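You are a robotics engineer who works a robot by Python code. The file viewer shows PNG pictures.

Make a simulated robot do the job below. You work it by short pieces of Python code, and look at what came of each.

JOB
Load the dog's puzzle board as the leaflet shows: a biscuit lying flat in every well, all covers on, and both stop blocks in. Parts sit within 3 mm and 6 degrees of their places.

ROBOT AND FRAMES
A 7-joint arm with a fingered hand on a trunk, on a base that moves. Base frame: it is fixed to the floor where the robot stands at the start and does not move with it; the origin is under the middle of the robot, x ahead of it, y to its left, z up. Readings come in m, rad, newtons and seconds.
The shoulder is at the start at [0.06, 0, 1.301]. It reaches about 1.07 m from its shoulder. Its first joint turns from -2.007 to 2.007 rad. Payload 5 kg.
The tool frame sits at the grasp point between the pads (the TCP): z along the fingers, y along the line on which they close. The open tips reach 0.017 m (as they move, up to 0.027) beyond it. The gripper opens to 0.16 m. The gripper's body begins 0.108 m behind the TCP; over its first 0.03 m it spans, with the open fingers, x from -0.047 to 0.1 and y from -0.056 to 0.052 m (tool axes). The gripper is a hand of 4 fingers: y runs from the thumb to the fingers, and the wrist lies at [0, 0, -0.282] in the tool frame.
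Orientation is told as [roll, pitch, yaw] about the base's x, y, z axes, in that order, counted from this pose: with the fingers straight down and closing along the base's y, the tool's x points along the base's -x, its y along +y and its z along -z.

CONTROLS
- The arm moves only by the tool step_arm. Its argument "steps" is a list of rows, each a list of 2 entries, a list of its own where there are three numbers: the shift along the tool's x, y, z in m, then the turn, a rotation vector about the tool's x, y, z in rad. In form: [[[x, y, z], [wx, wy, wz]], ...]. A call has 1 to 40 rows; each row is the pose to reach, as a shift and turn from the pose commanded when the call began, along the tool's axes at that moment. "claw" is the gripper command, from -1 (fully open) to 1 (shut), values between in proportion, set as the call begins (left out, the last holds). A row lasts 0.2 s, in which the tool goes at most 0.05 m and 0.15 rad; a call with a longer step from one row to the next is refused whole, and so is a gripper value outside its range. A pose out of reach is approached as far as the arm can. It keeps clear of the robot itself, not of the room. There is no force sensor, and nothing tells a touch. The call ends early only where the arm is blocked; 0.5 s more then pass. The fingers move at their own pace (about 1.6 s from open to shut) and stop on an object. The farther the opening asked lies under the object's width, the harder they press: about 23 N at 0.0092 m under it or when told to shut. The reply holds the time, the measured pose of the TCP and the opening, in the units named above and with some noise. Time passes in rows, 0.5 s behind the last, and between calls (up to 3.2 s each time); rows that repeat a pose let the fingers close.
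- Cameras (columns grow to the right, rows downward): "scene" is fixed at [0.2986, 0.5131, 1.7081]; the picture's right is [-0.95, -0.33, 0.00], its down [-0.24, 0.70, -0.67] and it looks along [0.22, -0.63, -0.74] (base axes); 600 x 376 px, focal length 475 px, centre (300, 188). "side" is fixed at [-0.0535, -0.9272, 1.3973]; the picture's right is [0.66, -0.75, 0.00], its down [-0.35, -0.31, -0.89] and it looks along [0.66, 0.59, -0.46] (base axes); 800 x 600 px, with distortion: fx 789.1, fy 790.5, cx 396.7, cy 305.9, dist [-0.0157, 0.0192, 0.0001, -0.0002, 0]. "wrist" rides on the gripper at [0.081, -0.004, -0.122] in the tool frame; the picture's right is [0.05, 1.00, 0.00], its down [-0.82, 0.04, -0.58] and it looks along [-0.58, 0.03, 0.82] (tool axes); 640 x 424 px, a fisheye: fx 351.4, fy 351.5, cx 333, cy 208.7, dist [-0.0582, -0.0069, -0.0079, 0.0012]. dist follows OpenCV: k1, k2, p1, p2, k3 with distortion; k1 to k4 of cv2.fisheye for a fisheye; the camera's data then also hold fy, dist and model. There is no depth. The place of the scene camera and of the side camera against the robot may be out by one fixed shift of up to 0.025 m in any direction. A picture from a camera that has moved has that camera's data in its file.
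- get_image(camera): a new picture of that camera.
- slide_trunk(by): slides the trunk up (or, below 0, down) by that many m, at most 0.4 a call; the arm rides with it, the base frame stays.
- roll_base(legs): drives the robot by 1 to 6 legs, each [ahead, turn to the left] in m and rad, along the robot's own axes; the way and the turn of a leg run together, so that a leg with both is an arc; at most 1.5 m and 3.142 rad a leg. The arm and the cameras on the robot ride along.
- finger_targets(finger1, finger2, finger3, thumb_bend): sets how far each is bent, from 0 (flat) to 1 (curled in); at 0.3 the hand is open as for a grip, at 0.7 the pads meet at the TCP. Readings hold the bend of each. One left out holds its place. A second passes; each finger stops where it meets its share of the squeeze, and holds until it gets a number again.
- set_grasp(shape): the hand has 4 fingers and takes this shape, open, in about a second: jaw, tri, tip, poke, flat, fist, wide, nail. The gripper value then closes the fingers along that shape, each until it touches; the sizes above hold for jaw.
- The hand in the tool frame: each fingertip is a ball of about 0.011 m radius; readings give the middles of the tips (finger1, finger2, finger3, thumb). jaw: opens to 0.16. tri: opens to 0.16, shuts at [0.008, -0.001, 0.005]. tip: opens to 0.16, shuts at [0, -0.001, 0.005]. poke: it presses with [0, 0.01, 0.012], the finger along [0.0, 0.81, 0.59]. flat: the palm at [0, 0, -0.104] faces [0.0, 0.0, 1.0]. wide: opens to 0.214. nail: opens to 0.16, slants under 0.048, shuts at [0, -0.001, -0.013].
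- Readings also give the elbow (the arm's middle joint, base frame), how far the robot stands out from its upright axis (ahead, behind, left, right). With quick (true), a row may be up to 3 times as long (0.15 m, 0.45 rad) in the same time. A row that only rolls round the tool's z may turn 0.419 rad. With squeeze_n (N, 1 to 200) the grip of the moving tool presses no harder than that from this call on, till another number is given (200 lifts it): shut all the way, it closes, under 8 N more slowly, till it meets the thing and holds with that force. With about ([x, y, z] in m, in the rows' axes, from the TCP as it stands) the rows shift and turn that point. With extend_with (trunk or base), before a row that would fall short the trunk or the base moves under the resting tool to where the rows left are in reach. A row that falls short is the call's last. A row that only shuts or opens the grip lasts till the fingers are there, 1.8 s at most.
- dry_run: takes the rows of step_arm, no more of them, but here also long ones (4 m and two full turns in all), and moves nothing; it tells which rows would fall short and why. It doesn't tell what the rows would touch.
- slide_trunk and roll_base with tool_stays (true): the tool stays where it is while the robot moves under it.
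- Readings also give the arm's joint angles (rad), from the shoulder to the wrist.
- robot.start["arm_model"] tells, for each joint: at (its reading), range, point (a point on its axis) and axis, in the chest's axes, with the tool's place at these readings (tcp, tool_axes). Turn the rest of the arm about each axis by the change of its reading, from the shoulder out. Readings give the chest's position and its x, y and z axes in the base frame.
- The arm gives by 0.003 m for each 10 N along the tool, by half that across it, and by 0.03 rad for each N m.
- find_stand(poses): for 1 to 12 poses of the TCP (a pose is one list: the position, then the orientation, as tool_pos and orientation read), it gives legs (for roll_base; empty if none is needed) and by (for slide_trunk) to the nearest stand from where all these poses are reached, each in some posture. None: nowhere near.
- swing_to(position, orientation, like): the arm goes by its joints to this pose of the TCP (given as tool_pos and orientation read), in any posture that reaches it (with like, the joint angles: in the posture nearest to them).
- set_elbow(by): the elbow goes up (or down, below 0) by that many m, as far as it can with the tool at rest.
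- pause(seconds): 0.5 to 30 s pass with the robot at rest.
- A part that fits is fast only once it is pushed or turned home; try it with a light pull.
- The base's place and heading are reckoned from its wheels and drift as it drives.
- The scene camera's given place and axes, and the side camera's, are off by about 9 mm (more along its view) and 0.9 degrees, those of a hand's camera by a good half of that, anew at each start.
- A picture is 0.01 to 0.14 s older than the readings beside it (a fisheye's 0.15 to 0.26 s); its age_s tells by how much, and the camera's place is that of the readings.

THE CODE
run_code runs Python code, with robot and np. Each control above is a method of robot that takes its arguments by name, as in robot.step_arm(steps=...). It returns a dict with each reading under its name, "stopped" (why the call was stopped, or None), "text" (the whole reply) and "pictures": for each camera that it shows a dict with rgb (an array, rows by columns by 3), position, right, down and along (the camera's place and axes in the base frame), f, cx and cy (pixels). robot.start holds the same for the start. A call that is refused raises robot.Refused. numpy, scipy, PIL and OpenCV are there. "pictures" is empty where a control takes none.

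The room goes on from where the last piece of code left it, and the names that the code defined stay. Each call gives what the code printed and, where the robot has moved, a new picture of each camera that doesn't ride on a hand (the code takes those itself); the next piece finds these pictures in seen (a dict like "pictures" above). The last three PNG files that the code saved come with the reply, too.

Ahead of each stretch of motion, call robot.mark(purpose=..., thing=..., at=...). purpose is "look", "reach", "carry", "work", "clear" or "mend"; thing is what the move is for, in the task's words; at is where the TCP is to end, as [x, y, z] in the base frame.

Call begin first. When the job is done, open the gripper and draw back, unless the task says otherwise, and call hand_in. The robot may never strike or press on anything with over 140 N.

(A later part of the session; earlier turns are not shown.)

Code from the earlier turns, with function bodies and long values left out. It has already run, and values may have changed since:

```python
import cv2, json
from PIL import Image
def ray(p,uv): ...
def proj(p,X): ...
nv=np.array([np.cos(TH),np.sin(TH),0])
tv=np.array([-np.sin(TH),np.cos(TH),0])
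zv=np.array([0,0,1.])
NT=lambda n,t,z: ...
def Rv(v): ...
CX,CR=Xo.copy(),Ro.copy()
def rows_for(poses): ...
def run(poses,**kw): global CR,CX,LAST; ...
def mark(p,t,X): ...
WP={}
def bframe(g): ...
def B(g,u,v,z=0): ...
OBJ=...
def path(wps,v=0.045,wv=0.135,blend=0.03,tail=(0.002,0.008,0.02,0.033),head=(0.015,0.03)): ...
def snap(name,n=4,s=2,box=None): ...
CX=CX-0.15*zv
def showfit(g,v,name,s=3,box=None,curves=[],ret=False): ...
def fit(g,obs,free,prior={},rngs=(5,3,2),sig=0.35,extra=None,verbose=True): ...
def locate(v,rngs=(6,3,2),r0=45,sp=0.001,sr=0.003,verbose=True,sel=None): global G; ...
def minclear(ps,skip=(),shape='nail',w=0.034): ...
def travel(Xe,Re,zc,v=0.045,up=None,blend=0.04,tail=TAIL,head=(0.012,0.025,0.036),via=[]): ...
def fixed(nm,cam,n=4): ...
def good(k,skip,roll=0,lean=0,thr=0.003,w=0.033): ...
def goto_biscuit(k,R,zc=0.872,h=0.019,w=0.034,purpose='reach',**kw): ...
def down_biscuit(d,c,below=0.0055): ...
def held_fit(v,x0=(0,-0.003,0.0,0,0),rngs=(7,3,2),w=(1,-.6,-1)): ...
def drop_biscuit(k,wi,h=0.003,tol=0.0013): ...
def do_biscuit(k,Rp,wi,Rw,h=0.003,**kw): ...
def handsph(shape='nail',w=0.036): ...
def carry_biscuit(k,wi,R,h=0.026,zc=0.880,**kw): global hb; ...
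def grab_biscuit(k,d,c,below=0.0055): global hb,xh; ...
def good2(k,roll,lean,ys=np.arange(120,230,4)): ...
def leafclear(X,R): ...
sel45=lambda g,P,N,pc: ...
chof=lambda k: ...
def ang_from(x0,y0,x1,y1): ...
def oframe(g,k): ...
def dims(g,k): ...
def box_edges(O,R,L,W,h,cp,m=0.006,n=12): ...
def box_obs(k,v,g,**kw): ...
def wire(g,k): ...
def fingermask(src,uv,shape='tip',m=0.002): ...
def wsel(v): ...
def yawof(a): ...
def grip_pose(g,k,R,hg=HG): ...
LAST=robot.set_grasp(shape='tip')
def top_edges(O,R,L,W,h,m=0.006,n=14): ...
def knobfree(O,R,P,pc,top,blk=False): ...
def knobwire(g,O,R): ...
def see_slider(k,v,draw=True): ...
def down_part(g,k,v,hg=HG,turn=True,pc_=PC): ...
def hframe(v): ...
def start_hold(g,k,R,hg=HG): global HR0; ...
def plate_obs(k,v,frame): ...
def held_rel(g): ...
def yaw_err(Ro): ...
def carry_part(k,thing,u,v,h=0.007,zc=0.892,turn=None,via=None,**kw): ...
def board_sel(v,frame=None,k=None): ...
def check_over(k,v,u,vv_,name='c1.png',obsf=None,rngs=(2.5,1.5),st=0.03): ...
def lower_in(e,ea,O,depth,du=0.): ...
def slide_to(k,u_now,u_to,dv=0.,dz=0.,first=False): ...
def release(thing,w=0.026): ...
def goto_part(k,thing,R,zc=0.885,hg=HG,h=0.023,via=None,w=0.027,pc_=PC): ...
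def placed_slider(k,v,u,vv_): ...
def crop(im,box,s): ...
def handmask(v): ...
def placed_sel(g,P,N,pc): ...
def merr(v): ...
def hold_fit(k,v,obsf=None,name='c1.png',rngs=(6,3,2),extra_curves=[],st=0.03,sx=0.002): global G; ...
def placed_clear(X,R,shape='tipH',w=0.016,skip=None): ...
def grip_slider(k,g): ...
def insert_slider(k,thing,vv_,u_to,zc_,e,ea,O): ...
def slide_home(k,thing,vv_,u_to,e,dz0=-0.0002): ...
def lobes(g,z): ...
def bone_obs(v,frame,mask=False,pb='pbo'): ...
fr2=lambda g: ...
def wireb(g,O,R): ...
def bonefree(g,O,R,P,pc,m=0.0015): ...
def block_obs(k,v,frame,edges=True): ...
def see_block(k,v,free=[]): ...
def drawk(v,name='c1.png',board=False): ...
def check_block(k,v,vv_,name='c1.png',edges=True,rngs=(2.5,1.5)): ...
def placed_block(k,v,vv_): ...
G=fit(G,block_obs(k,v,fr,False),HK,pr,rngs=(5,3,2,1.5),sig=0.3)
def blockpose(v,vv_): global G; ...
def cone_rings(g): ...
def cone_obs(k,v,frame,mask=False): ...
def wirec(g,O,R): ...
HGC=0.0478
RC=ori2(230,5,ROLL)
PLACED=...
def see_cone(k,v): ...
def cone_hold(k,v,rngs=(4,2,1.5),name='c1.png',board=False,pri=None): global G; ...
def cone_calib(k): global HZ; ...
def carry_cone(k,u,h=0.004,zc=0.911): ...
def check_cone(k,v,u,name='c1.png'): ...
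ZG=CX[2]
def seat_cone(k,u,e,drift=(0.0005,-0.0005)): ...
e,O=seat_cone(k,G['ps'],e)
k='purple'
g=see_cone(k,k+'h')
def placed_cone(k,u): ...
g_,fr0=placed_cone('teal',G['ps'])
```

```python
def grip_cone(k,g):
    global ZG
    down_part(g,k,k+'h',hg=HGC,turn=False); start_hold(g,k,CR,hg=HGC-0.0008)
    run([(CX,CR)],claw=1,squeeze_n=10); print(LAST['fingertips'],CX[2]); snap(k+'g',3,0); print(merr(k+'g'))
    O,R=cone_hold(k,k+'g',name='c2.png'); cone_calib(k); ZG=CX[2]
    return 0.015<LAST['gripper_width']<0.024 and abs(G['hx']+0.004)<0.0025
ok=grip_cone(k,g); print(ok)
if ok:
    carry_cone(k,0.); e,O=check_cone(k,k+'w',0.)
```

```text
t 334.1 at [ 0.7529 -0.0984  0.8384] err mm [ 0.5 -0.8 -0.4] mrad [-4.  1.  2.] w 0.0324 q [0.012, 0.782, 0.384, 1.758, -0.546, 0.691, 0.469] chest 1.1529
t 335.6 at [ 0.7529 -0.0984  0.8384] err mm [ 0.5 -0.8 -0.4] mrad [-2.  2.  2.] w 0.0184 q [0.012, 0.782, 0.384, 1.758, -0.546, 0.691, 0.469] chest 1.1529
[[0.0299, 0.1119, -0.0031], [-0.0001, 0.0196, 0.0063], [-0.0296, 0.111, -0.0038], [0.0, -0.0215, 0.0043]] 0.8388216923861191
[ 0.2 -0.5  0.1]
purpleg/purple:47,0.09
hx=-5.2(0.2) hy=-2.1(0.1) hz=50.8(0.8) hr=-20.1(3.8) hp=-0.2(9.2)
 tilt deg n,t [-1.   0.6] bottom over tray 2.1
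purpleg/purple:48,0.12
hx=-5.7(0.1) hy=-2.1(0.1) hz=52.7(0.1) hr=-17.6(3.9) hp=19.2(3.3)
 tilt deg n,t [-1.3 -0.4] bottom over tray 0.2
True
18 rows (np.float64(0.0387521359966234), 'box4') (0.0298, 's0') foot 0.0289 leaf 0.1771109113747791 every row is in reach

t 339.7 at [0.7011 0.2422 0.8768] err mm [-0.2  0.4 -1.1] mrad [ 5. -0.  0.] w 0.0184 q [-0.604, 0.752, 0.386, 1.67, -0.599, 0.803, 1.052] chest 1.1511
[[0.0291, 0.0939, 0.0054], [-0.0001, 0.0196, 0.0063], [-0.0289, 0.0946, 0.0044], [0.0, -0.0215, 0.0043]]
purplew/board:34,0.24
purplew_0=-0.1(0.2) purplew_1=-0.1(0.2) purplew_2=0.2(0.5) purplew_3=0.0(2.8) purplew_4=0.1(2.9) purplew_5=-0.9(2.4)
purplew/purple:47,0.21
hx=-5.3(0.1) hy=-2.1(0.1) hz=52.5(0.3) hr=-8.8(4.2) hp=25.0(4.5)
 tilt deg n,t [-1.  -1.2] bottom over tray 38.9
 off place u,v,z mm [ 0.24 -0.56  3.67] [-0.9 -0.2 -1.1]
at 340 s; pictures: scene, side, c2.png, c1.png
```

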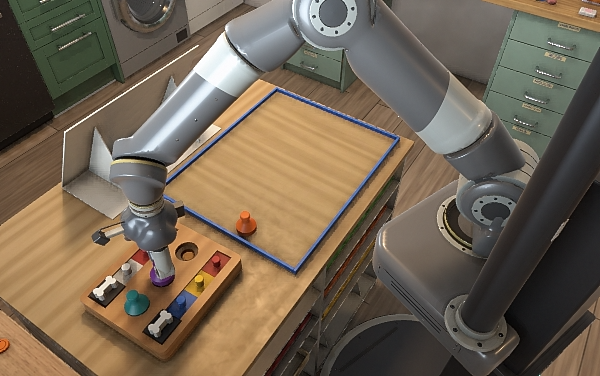

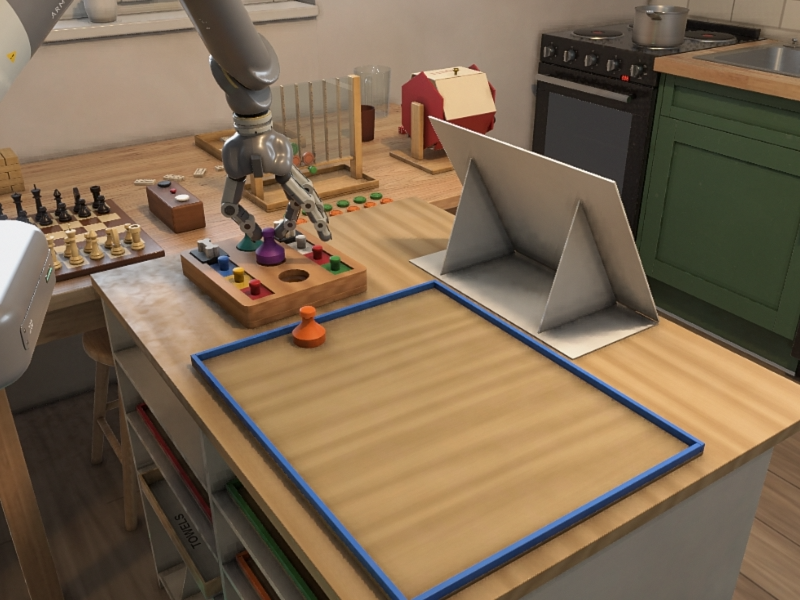

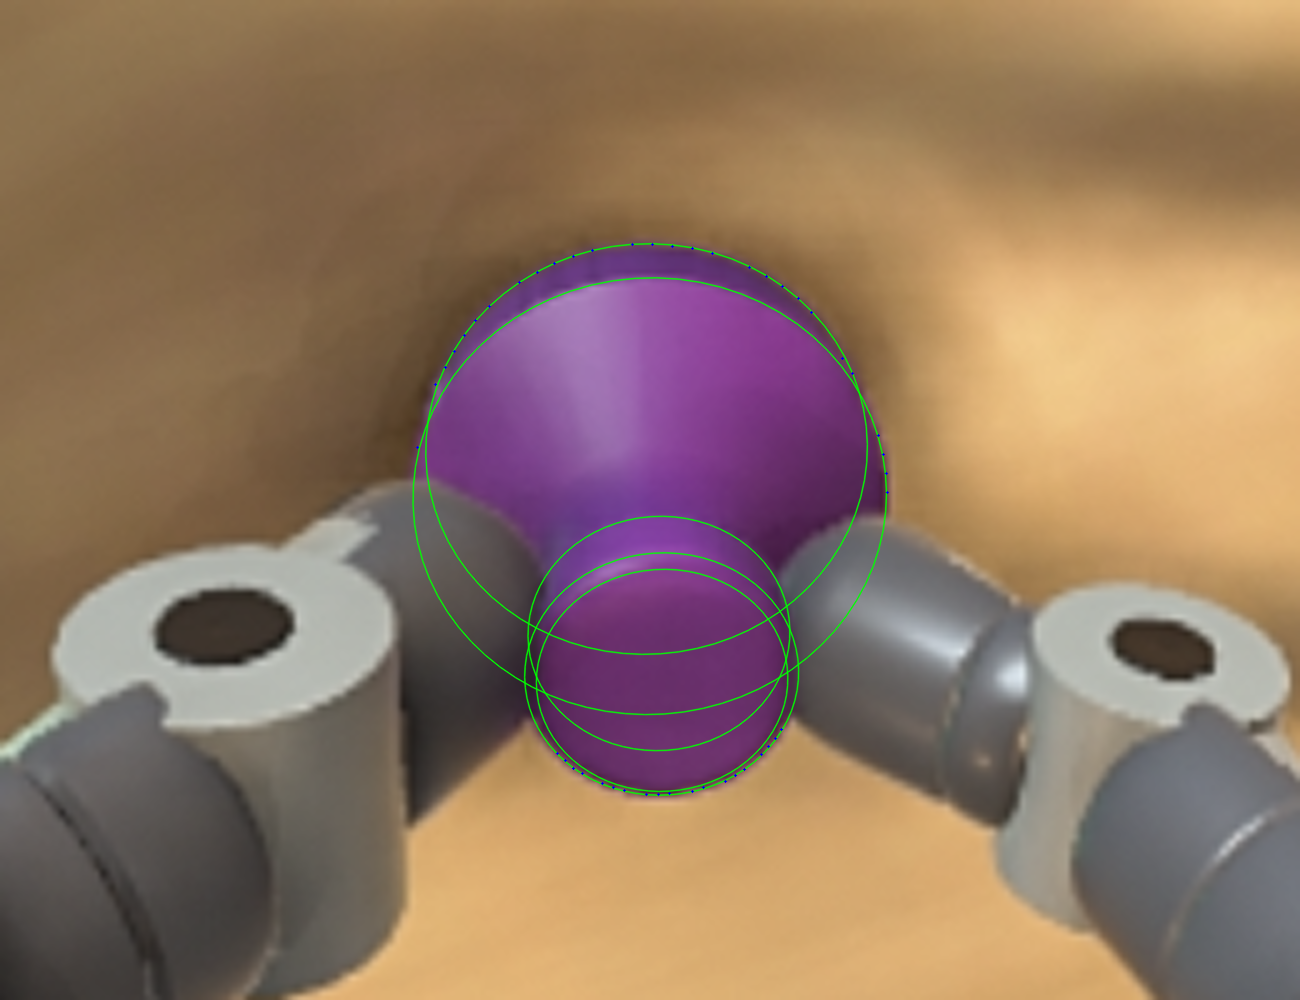

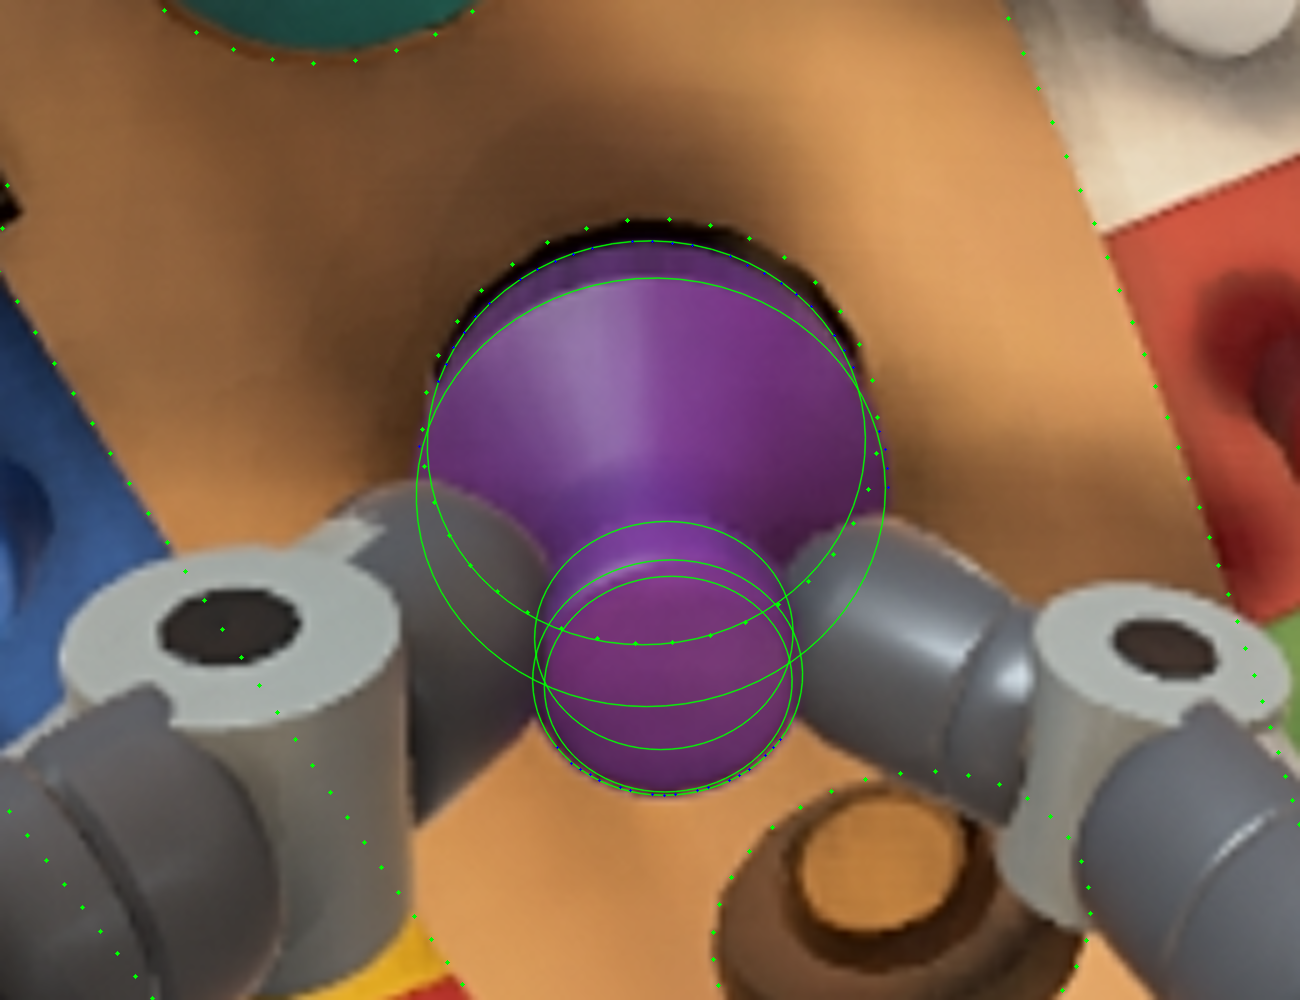

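```python
e,O=seat_cone(k,0.,e,drift=(0.0002,0.0))
```

```text
t 340.8 at [0.7014 0.241  0.8725] err mm [-0.5 -0.5  1. ] mrad [ 5. -0.  0.] w 0.0184 q [-0.607, 0.763, 0.38, 1.669, -0.6, 0.794, 1.058] chest 1.1511
purplei/board:22,0.20
purplei_0=0.0(0.4) purplei_1=0.1(0.5) purplei_2=-0.2(0.7) purplei_3=0.3(2.8) purplei_4=-0.0(2.9) purplei_5=-0.0(2.9)
purplei/purple:47,0.22
hx=-5.4(0.1) hy=-2.1(0.1) hz=52.5(0.3) hr=-9.1(4.2) hp=23.3(4.5)
 tilt deg n,t [-1.  -1.2] bottom over tray 33.0
 off place u,v,z mm [ 0.22  0.3  -2.22] [-0.6  0.2  0.4]
t 342.0 at [0.7035 0.242  0.8617] err mm [1.8 0.8 1.8] mrad [ 5. -0.  0.] w 0.0184 q [-0.613, 0.782, 0.372, 1.667, -0.6, 0.773, 1.068] chest 1.1511
purplej/board:24,0.21
purplej_0=-0.3(0.4) purplej_1=0.6(0.5) purplej_2=-0.4(0.7) purplej_3=0.5(2.8) purplej_4=0.1(2.9) purplej_5=-0.3(2.9)
purplej/purple:27,0.13
hx=-7.1(0.4) hy=-1.4(0.2) hz=52.6(0.3) hr=-21.6(4.9) hp=-8.9(9.2)
 tilt deg n,t [-0.8  0.8] bottom over tray 22.3
 off place u,v,z mm [ -1.33   0.18 -12.99] [0.5 0.2 2.2]
at 342 s; pictures: scene, side, c2.png, c1.png
```

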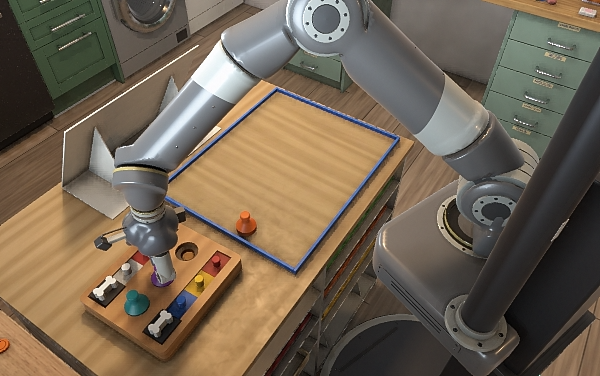

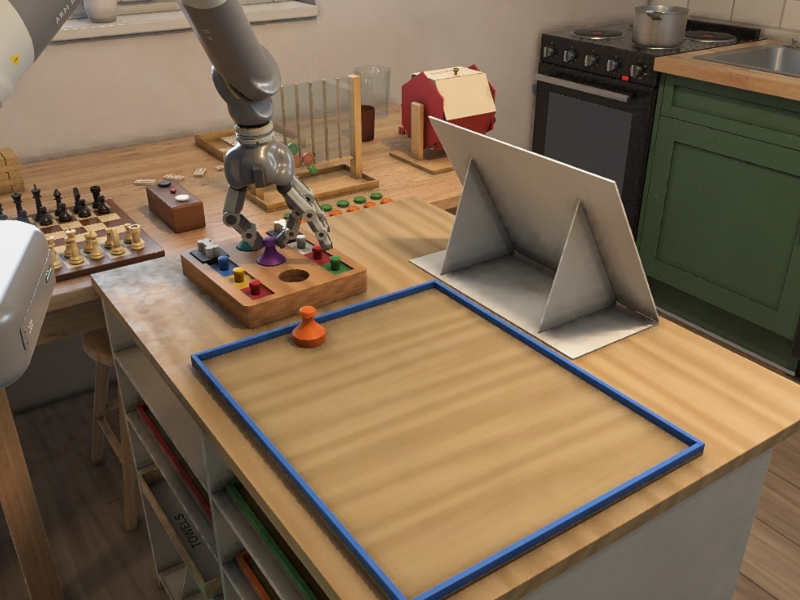

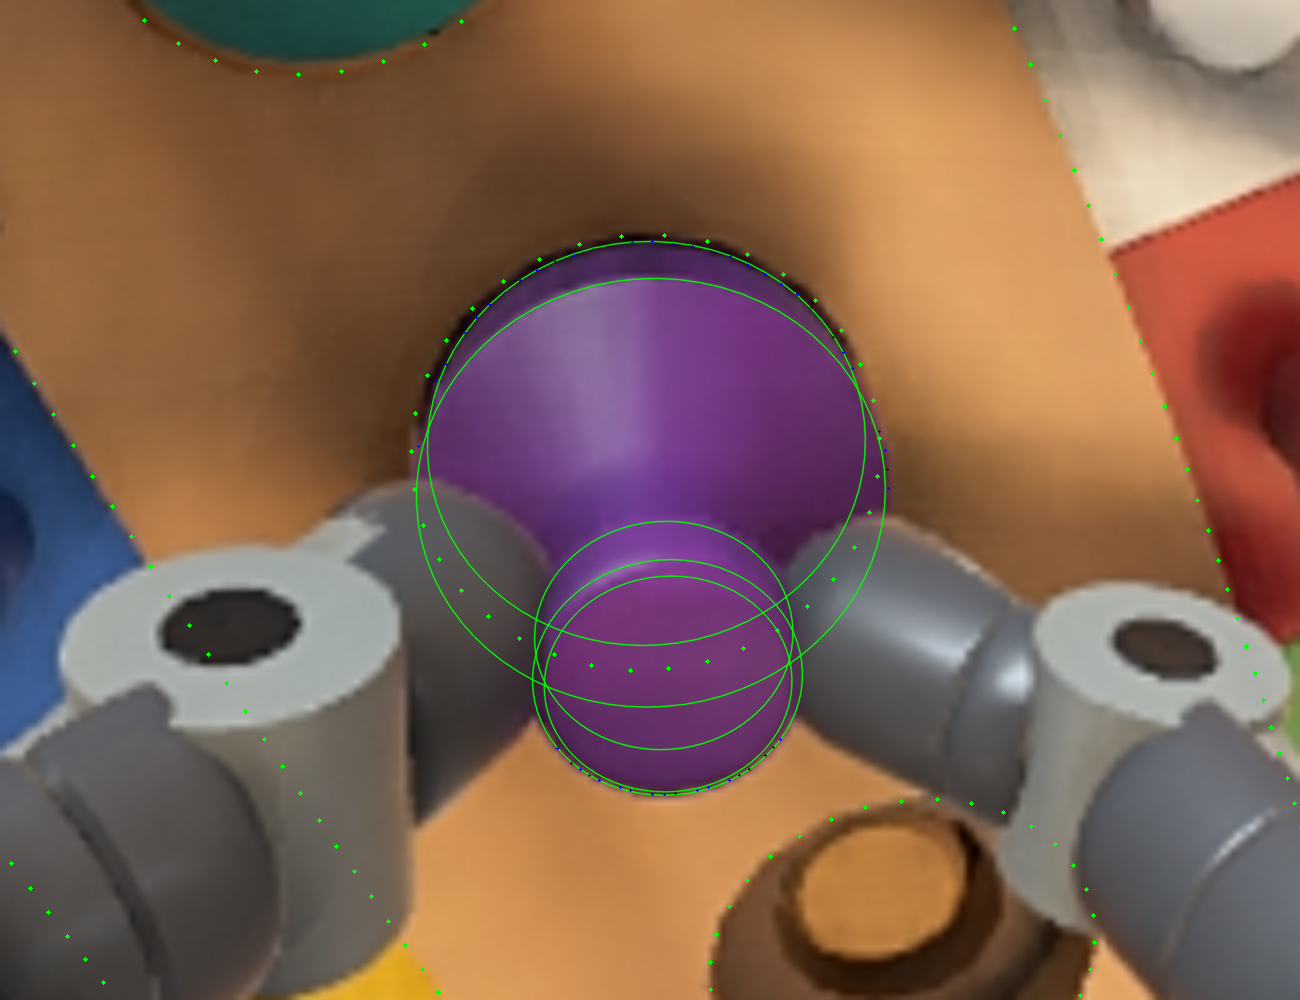

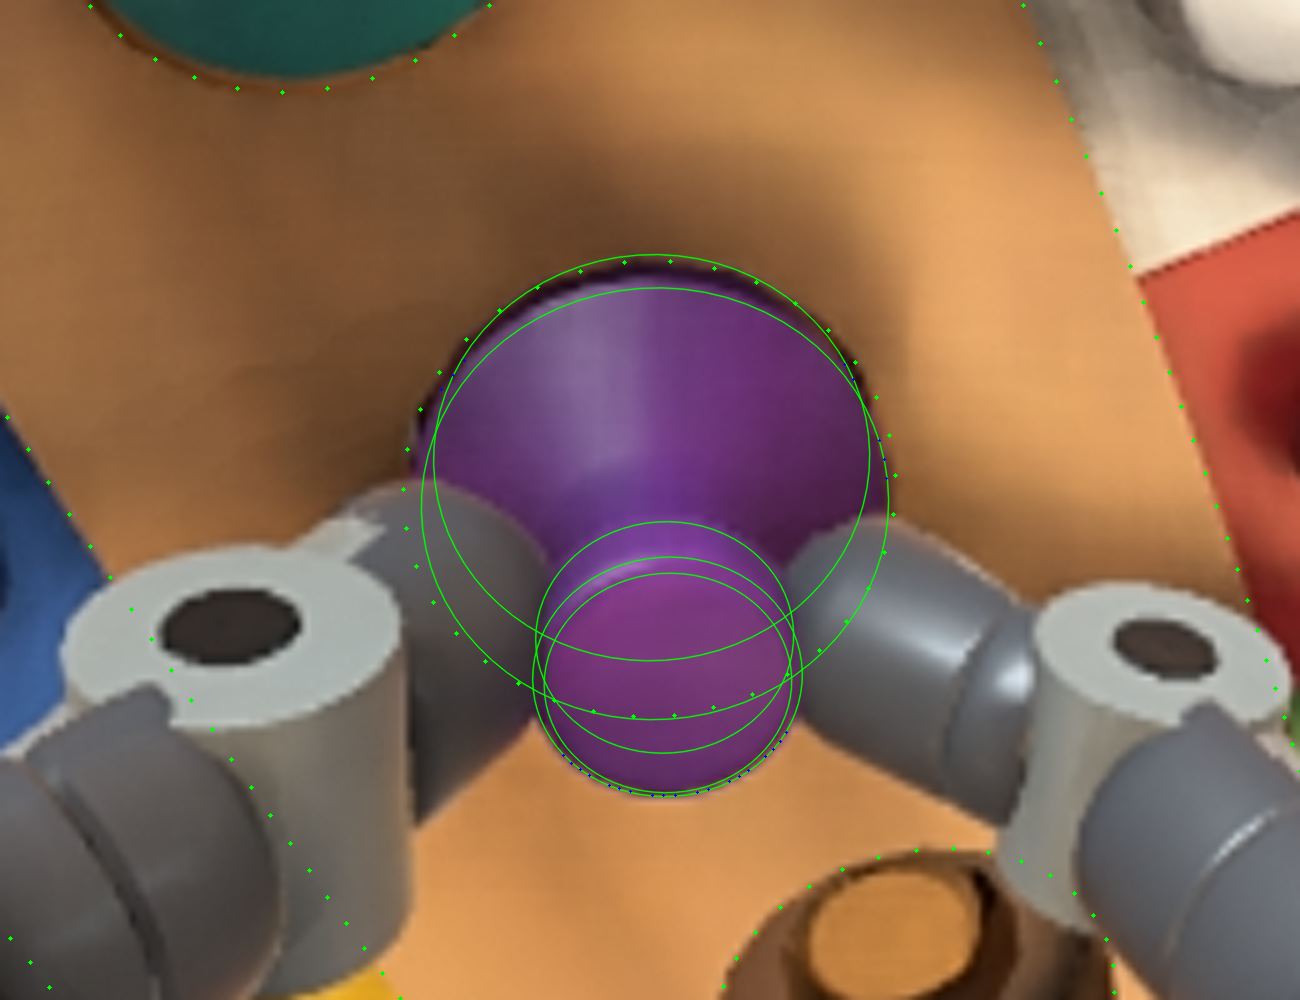

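```python
release('purple cone',w=0.033); PLACED.append((0.,0,'c'))
k='orange'
goto_part(k,'orange cone',RC,zc=0.900,hg=HGC,h=0.020,w=0.033)
g=see_cone(k,k+'h')
cd=fixed('Dm','side',6); cs=fixed('Sm','scene',6)
g_,fr0=placed_cone('purple',0.)
```

```text
t 343.5 at [0.7026 0.2416 0.8599] err mm [ 0.9  0.3 -0. ] mrad [ 3. -1. -1.] w 0.0324 q [-0.614, 0.782, 0.372, 1.667, -0.602, 0.771, 1.07] chest 1.1511
[[0.0298, 0.1238, -0.0138], [-0.0006, 0.0266, 0.0064], [-0.0293, 0.1241, -0.0143], [-0.0007, -0.0284, 0.0046]]
13 rows (np.float64(0.04576240685094228), 'box2') leaf 0.23781612309710076 grip (np.float64(0.028161847871517553), 'box2') (np.float64(0.029638297041166942), 'box2') every row is in reach

t 346.5 at [0.6509 0.0147 0.8586] err mm [-0.8 -0.7  0.1] mrad [-1. -2.  2.] w 0.0327 q [-0.171, 0.574, 0.391, 2.094, -0.515, 0.517, 0.794] chest 1.1516
orangeh/orange:49,0.40
orange from map mm [np.float64(-0.6), np.float64(-0.3)]
purple rests at u,v,z mm off -0.4 0.3 -0.2
at 347 s; pictures: scene, side, c1.png
```

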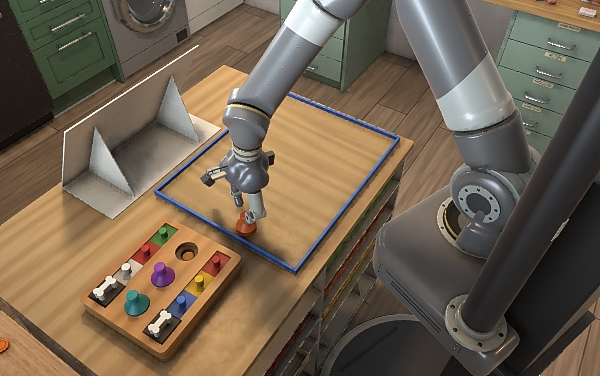

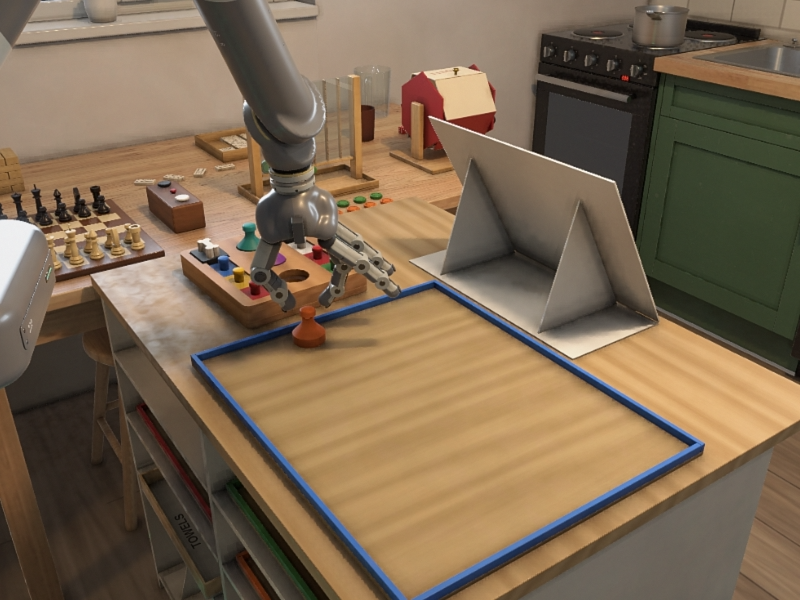

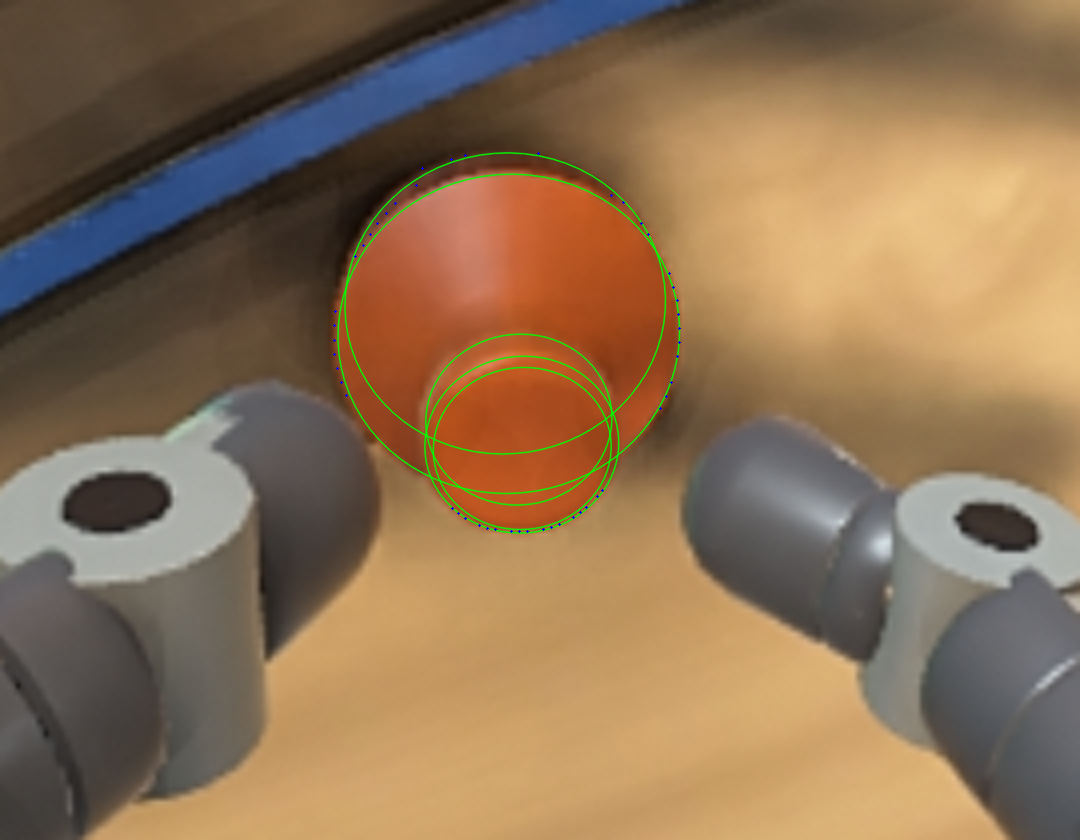

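```python
def cone_obs(k,v,frame,mask=False):
    def sil(g):
        O,R=frame(g); return O+np.vstack(cone_rings(g)[1 if k=='orange' else 0:])@R.T
    sel=(lambda g,P,N,pc:fingermask(WP[v],proj(pc,P),m=0.001)) if mask else (lambda g,P,N,pc:np.ones(len(P),bool))
    return [dict(v=v,sil=sil,n=k,w=chof(k),thr=4,mask=False,pb='pbc',sel=sel,k=60)]
g=see_cone(k,k+'h')
ok=grip_cone(k,g); print(ok)
if ok:
    carry_cone(k,-G['ps'],zc=0.902); e,O=check_cone(k,k+'w',-G['ps'])
```

```text
orangeh/orange:51,0.67
orange from map mm [np.float64(-0.5), np.float64(-0.2)]
t 347.6 at [0.6531 0.0154 0.8377] err mm [ 1.1  0.1 -0.7] mrad [-1. -2.  2.] w 0.0327 q [-0.201, 0.62, 0.358, 2.087, -0.527, 0.469, 0.827] chest 1.1516
t 349.1 at [0.6529 0.0153 0.8377] err mm [ 0.9 -0.  -0.7] mrad [-1. -2.  2.] w 0.0174 q [-0.201, 0.618, 0.358, 2.087, -0.527, 0.469, 0.827] chest 1.1516
[[0.0296, 0.1123, -0.0045], [0.0002, 0.018, 0.0065], [-0.03, 0.1121, -0.004], [0.0004, -0.0221, 0.004]] 0.8384016085018381
[ 0.4 -0.2 -0.7]
orangeg/orange:41,0.17
hx=-4.1(0.3) hy=-2.6(0.2) hz=50.3(0.9) hr=-4.1(5.7) hp=21.8(15.8)
 tilt deg n,t [-0.8 -1. ] bottom over tray 1.7
orangeg/orange:39,0.14
hx=-4.5(0.3) hy=-2.2(0.3) hz=51.8(0.1) hr=-9.8(6.7) hp=36.6(7.7)
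 tilt deg n,t [-1.5 -1.6] bottom over tray 0.2
True
13 rows (np.float64(0.03777292733664138), 'box4') (0.0379, 's0') foot 0.0289 leaf 0.23006381258505235 every row is in reach

t 351.9 at [0.7037 0.1631 0.8777] err mm [-0.2  0.2  0.7] mrad [-1. -1.  2.] w 0.0173 q [-0.461, 0.695, 0.389, 1.789, -0.574, 0.733, 0.96] chest 1.151
[[0.0305, 0.0939, 0.0045], [0.0002, 0.018, 0.0065], [-0.0302, 0.0957, 0.0038], [0.0004, -0.0221, 0.004]]
orangew/board:13,0.33
orangew_0=0.1(0.3) orangew_1=0.0(0.3) orangew_2=-0.1(1.0) orangew_3=-0.0(3.0) orangew_4=-0.0(3.0) orangew_5=0.0(3.0)
orangew/orange:33,0.20
hx=-4.7(0.4) hy=-2.3(0.3) hz=51.7(0.3) hr=-6.8(6.7) hp=26.4(9.6)
 tilt deg n,t [-1.1 -1.1] bottom over tray 39.9
 off place u,v,z mm [-0.23 -0.29  4.66] [-0.5 -0.2  1.1]
at 352 s; pictures: scene, side, c2.png, c1.png
```

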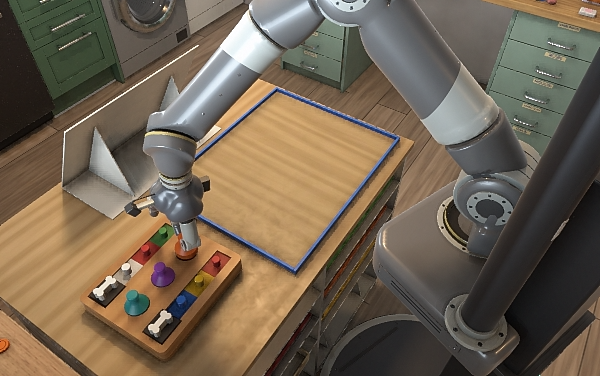

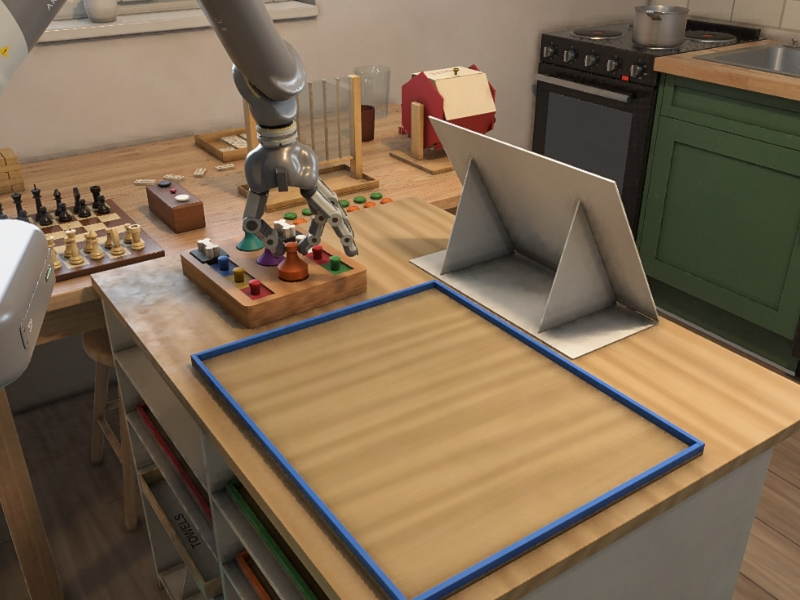

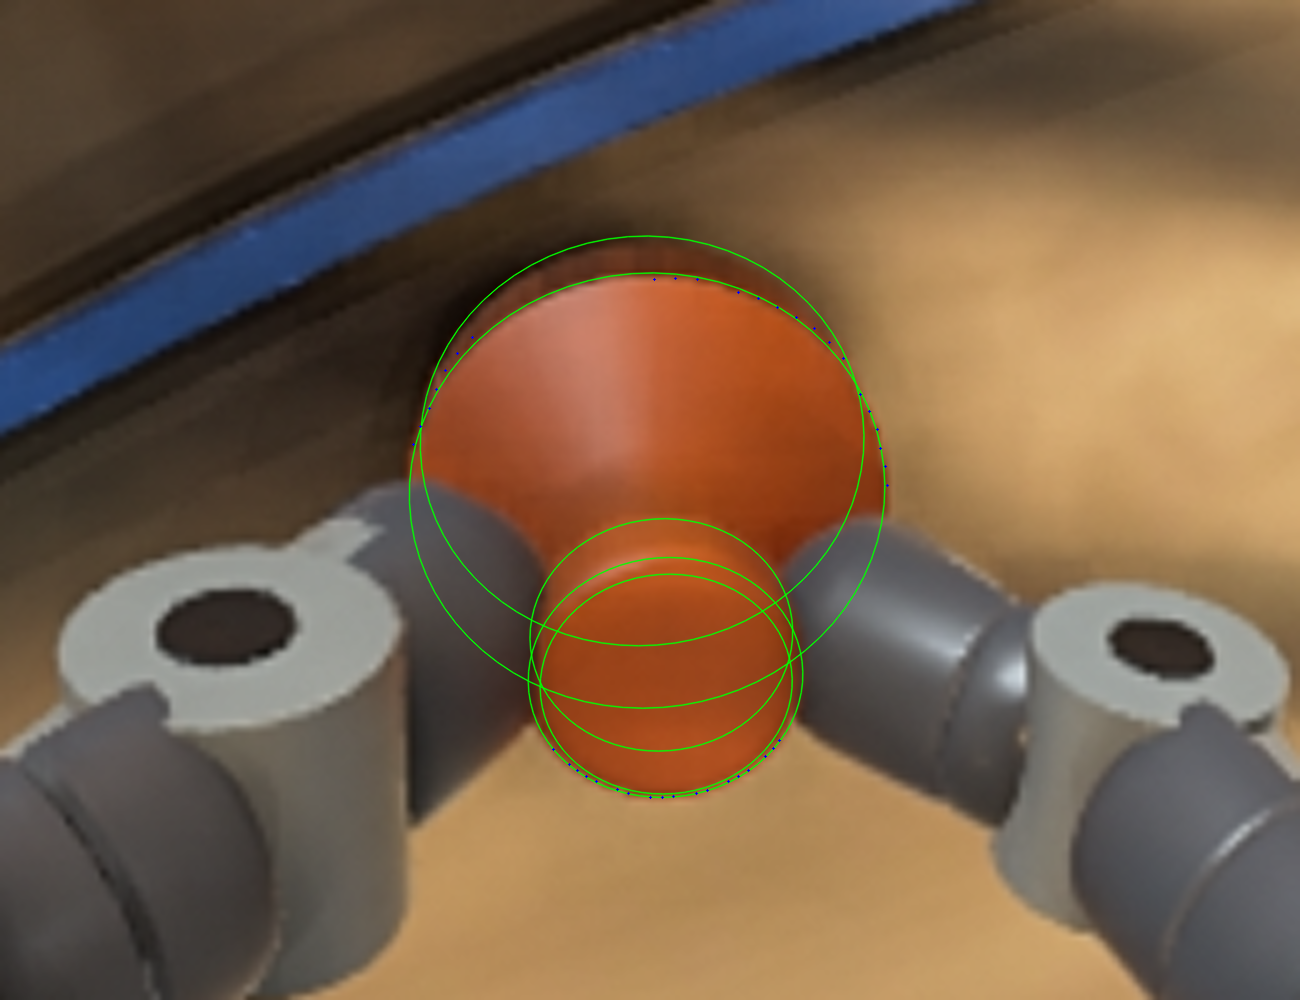

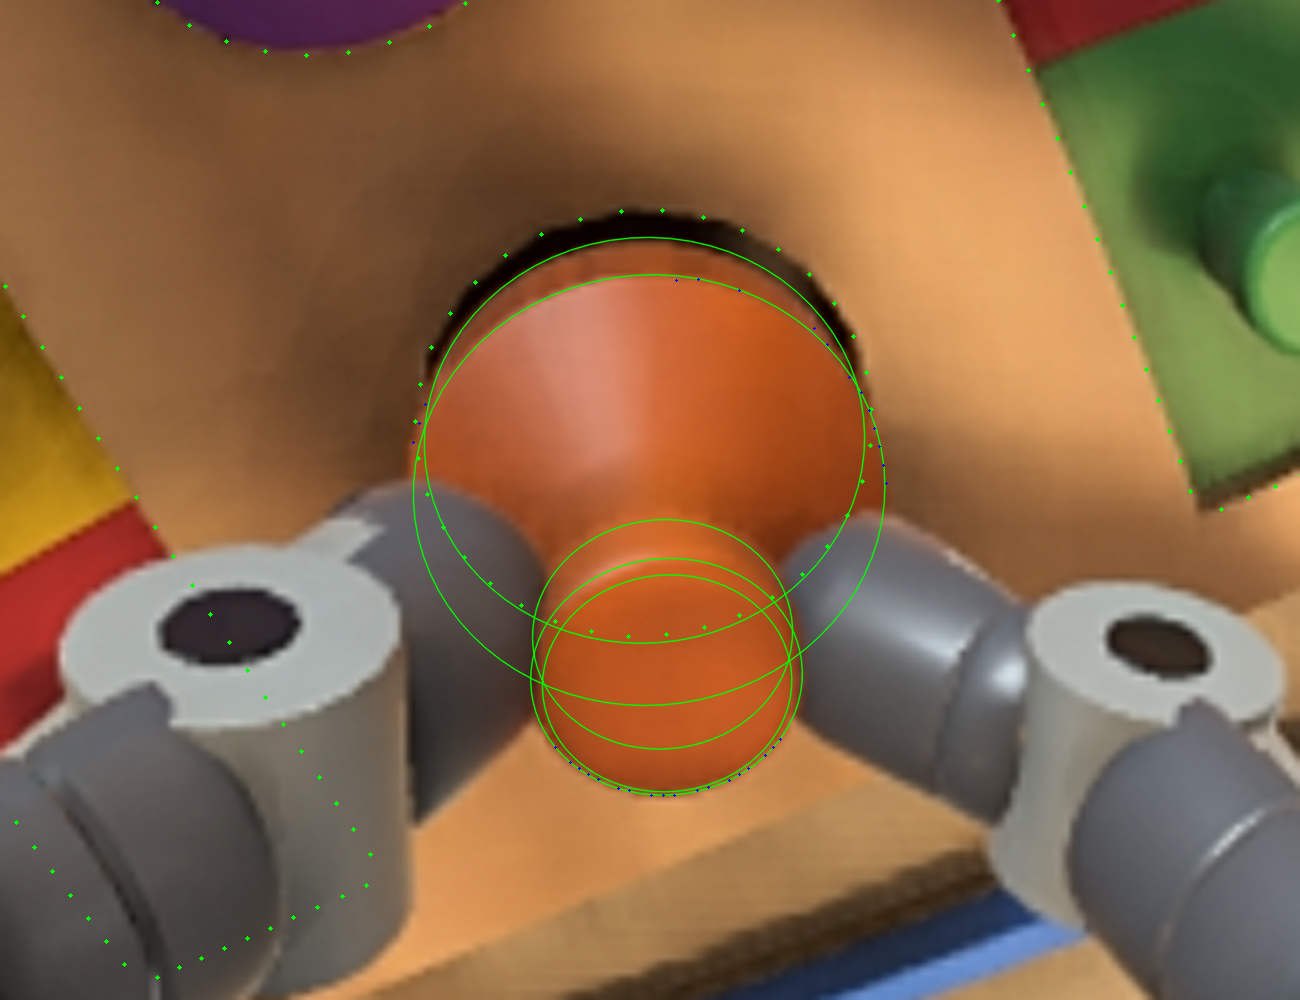

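```python
e,O=seat_cone(k,-G['ps'],e,drift=(0.0,0.0))
```

```text
t 353.1 at [0.7048 0.1631 0.8693] err mm [ 0.6  0.1 -0.2] mrad [-1. -2.  2.] w 0.0173 q [-0.466, 0.707, 0.382, 1.791, -0.576, 0.716, 0.969] chest 1.151
orangei/board:1,0.03
orangei_0=0.0(0.9) orangei_1=-0.1(0.6) orangei_2=0.0(1.0) orangei_3=-0.0(3.0) orangei_4=-0.0(3.0) orangei_5=0.0(3.0)
orangei/orange:41,0.29
hx=-3.8(0.3) hy=-2.6(0.2) hz=51.6(0.3) hr=0.3(6.1) hp=44.3(8.1)
 tilt deg n,t [-1.2 -2.3] bottom over tray 31.9
 off place u,v,z mm [ 0.82  0.7  -3.35] [ 0.5 -0.3 -0.1]
t 354.2 at [0.7043 0.163  0.8604] err mm [0.7 0.6 0.9] mrad [-1. -2.  2.] w 0.0174 q [-0.473, 0.723, 0.374, 1.791, -0.579, 0.695, 0.981] chest 1.1511
orangej/board:3,0.77
orangej_0=0.1(0.4) orangej_1=0.3(0.9) orangej_2=-0.1(1.0) orangej_3=0.1(3.0) orangej_4=-0.0(3.0) orangej_5=0.0(3.0)
orangej/orange:39,0.24
hx=-4.3(0.3) hy=-2.7(0.2) hz=51.7(0.3) hr=1.5(6.5) hp=34.1(8.6)
 tilt deg n,t [-0.9 -1.8] bottom over tray 22.3
 off place u,v,z mm [  0.41  -0.35 -12.94] [0.1 0.2 0.8]
at 354 s; pictures: scene, side, c2.png, c1.png
```

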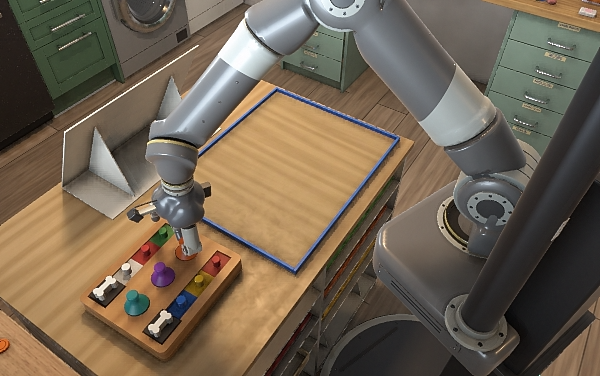

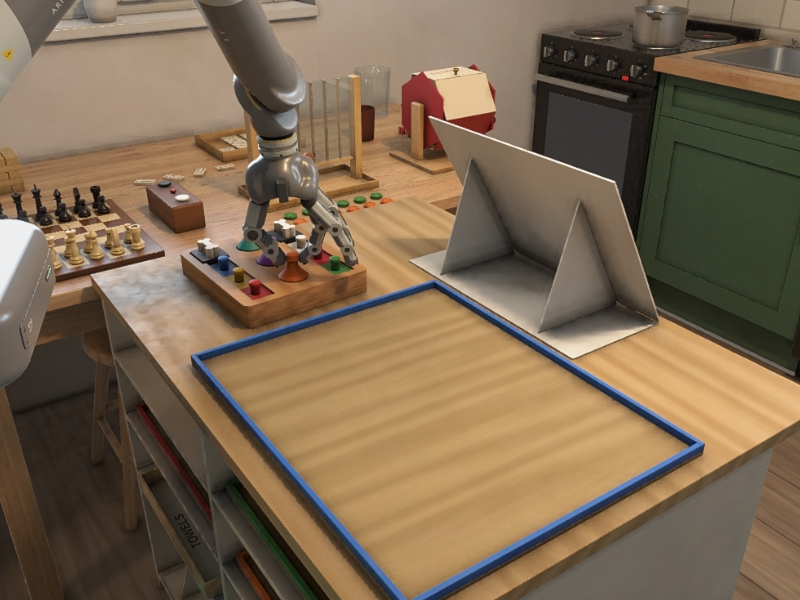

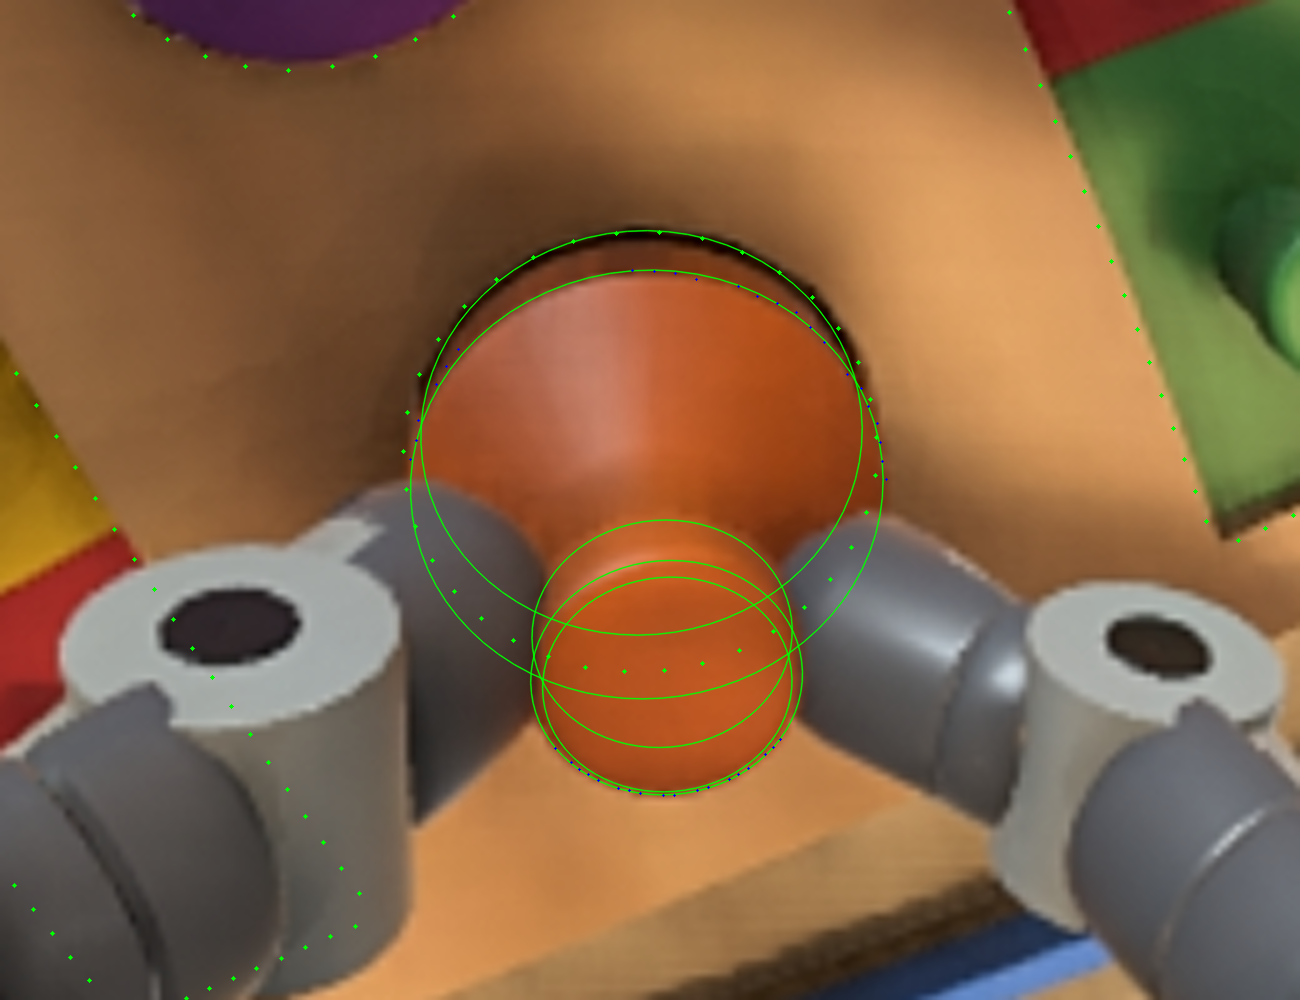

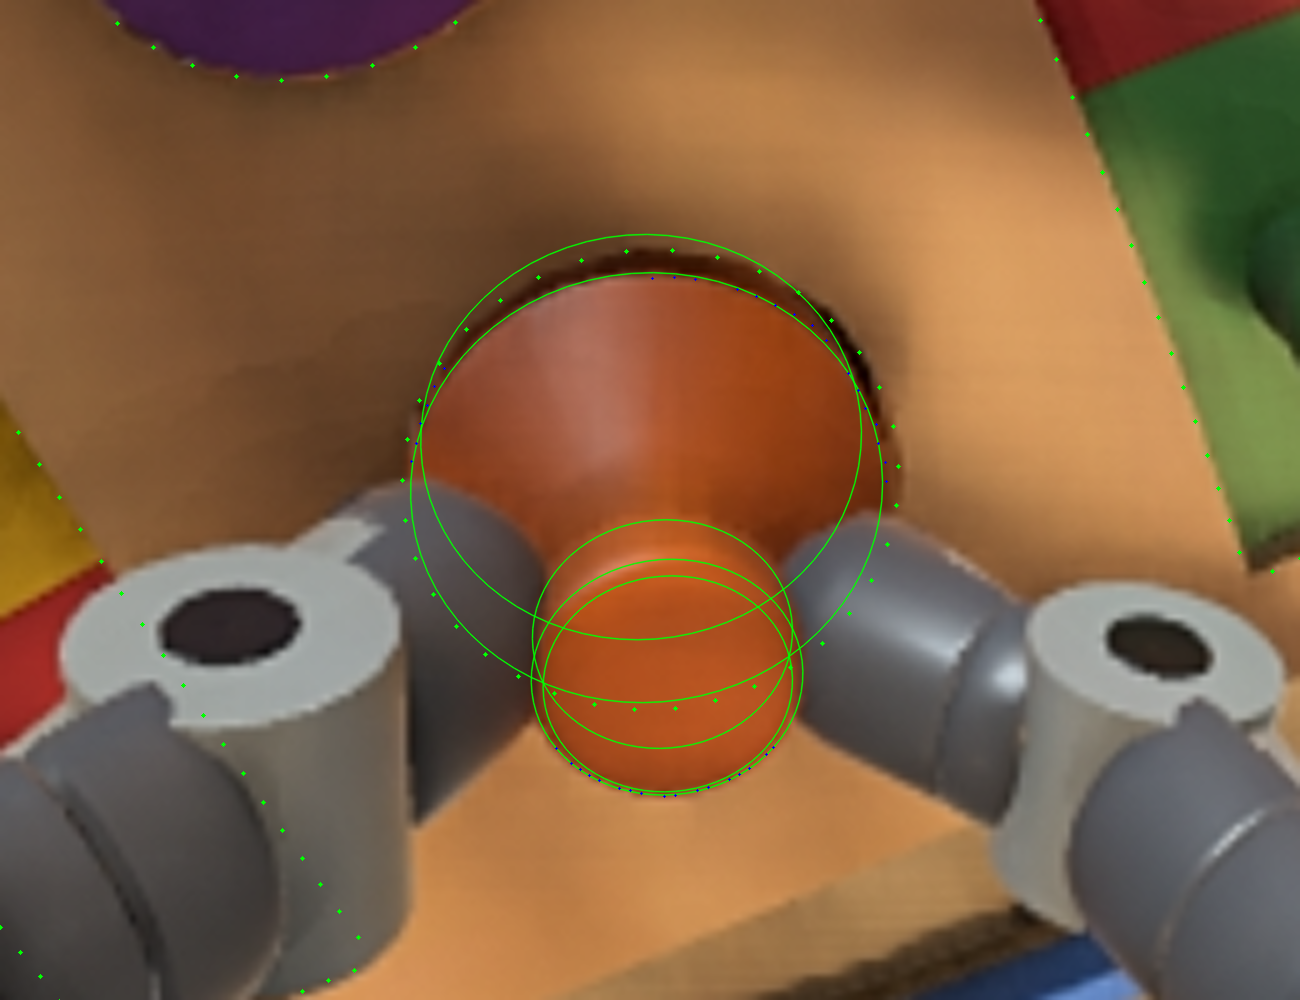

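```python
release('orange cone',w=0.033); PLACED.append((-G['ps'],0,'c'))
Xe=NT(0.655,0.03,1.02); mark('clear','puzzle board',Xe)
run(path([(CX+0.075*zv,CR),(Xe,CR)],v=0.04,blend=0.035,tail=(0.004,0.012,0.025),head=(0.01,0.022,0.033)),claw=-1)
cd=fixed('Dm','side',10); cs=fixed('Sm','scene',10)
Image.fromarray(np.hstack([crop(WP['Dm']['rgb'],(170,205,380,335),5)[:640],crop(WP['Sm']['rgb'],(75,210,250,370),4)])).save('c1.png')
for kk,u in(('teal',G['ps']),('purple',0.),('orange',-G['ps'])): placed_cone(kk,u)
for vv_ in(-G['off'],G['off']):
    fr0=lambda g:(B(g,g['pu'],g['pv'],g['pz'])[0],Rv([0,0,g['pa']])@np.c_[bframe(g)[1],-bframe(g)[2],zv])
    g=fit(dict(G,pu=0.087,pv=vv_,pz=-G['dz'],pa=0.),[bone_obs(v,fr0) for v in('Dm','Sm')],['pu','pv','pz','pa'],{},rngs=(2,1.5,1.5),verbose=False)
    print('block',round(vv_,3),'off u,v,z',round((g['pu']-0.087)*1000,1),round((g['pv']-vv_)*1000,1),round((g['pz']+g['dz'])*1000,1),'turn',round(np.degrees(g['pa']),1))
```

```text
t 355.7 at [0.7044 0.1635 0.8594] err mm [ 0.8  1.1 -0.1] mrad [-1. -2.  2.] w 0.0316 q [-0.475, 0.724, 0.374, 1.791, -0.579, 0.695, 0.983] chest 1.151
[[0.0305, 0.1229, -0.0129], [0.0003, 0.0264, 0.0067], [-0.0303, 0.1218, -0.012], [-0.0001, -0.0295, 0.0041]]
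t 358.2 at [0.6545 0.0308 1.0218] err mm [-0.5  0.8  1.8] mrad [-1. -2.  2.] w 0.1597 q [-0.084, 0.279, 0.518, 1.998, -0.384, 0.942, 0.508] chest 1.1508
teal rests at u,v,z mm off 0.1 0.8 0.6
purple rests at u,v,z mm off -0.3 0.1 0.6
orange rests at u,v,z mm off -1.6 0.2 -1.2
block -0.076 off u,v,z 0.9 0.5 1.0 turn -1.5
block 0.076 off u,v,z -0.5 0.5 1.0 turn 0.4
at 358 s; pictures: scene, side, c1.png
```

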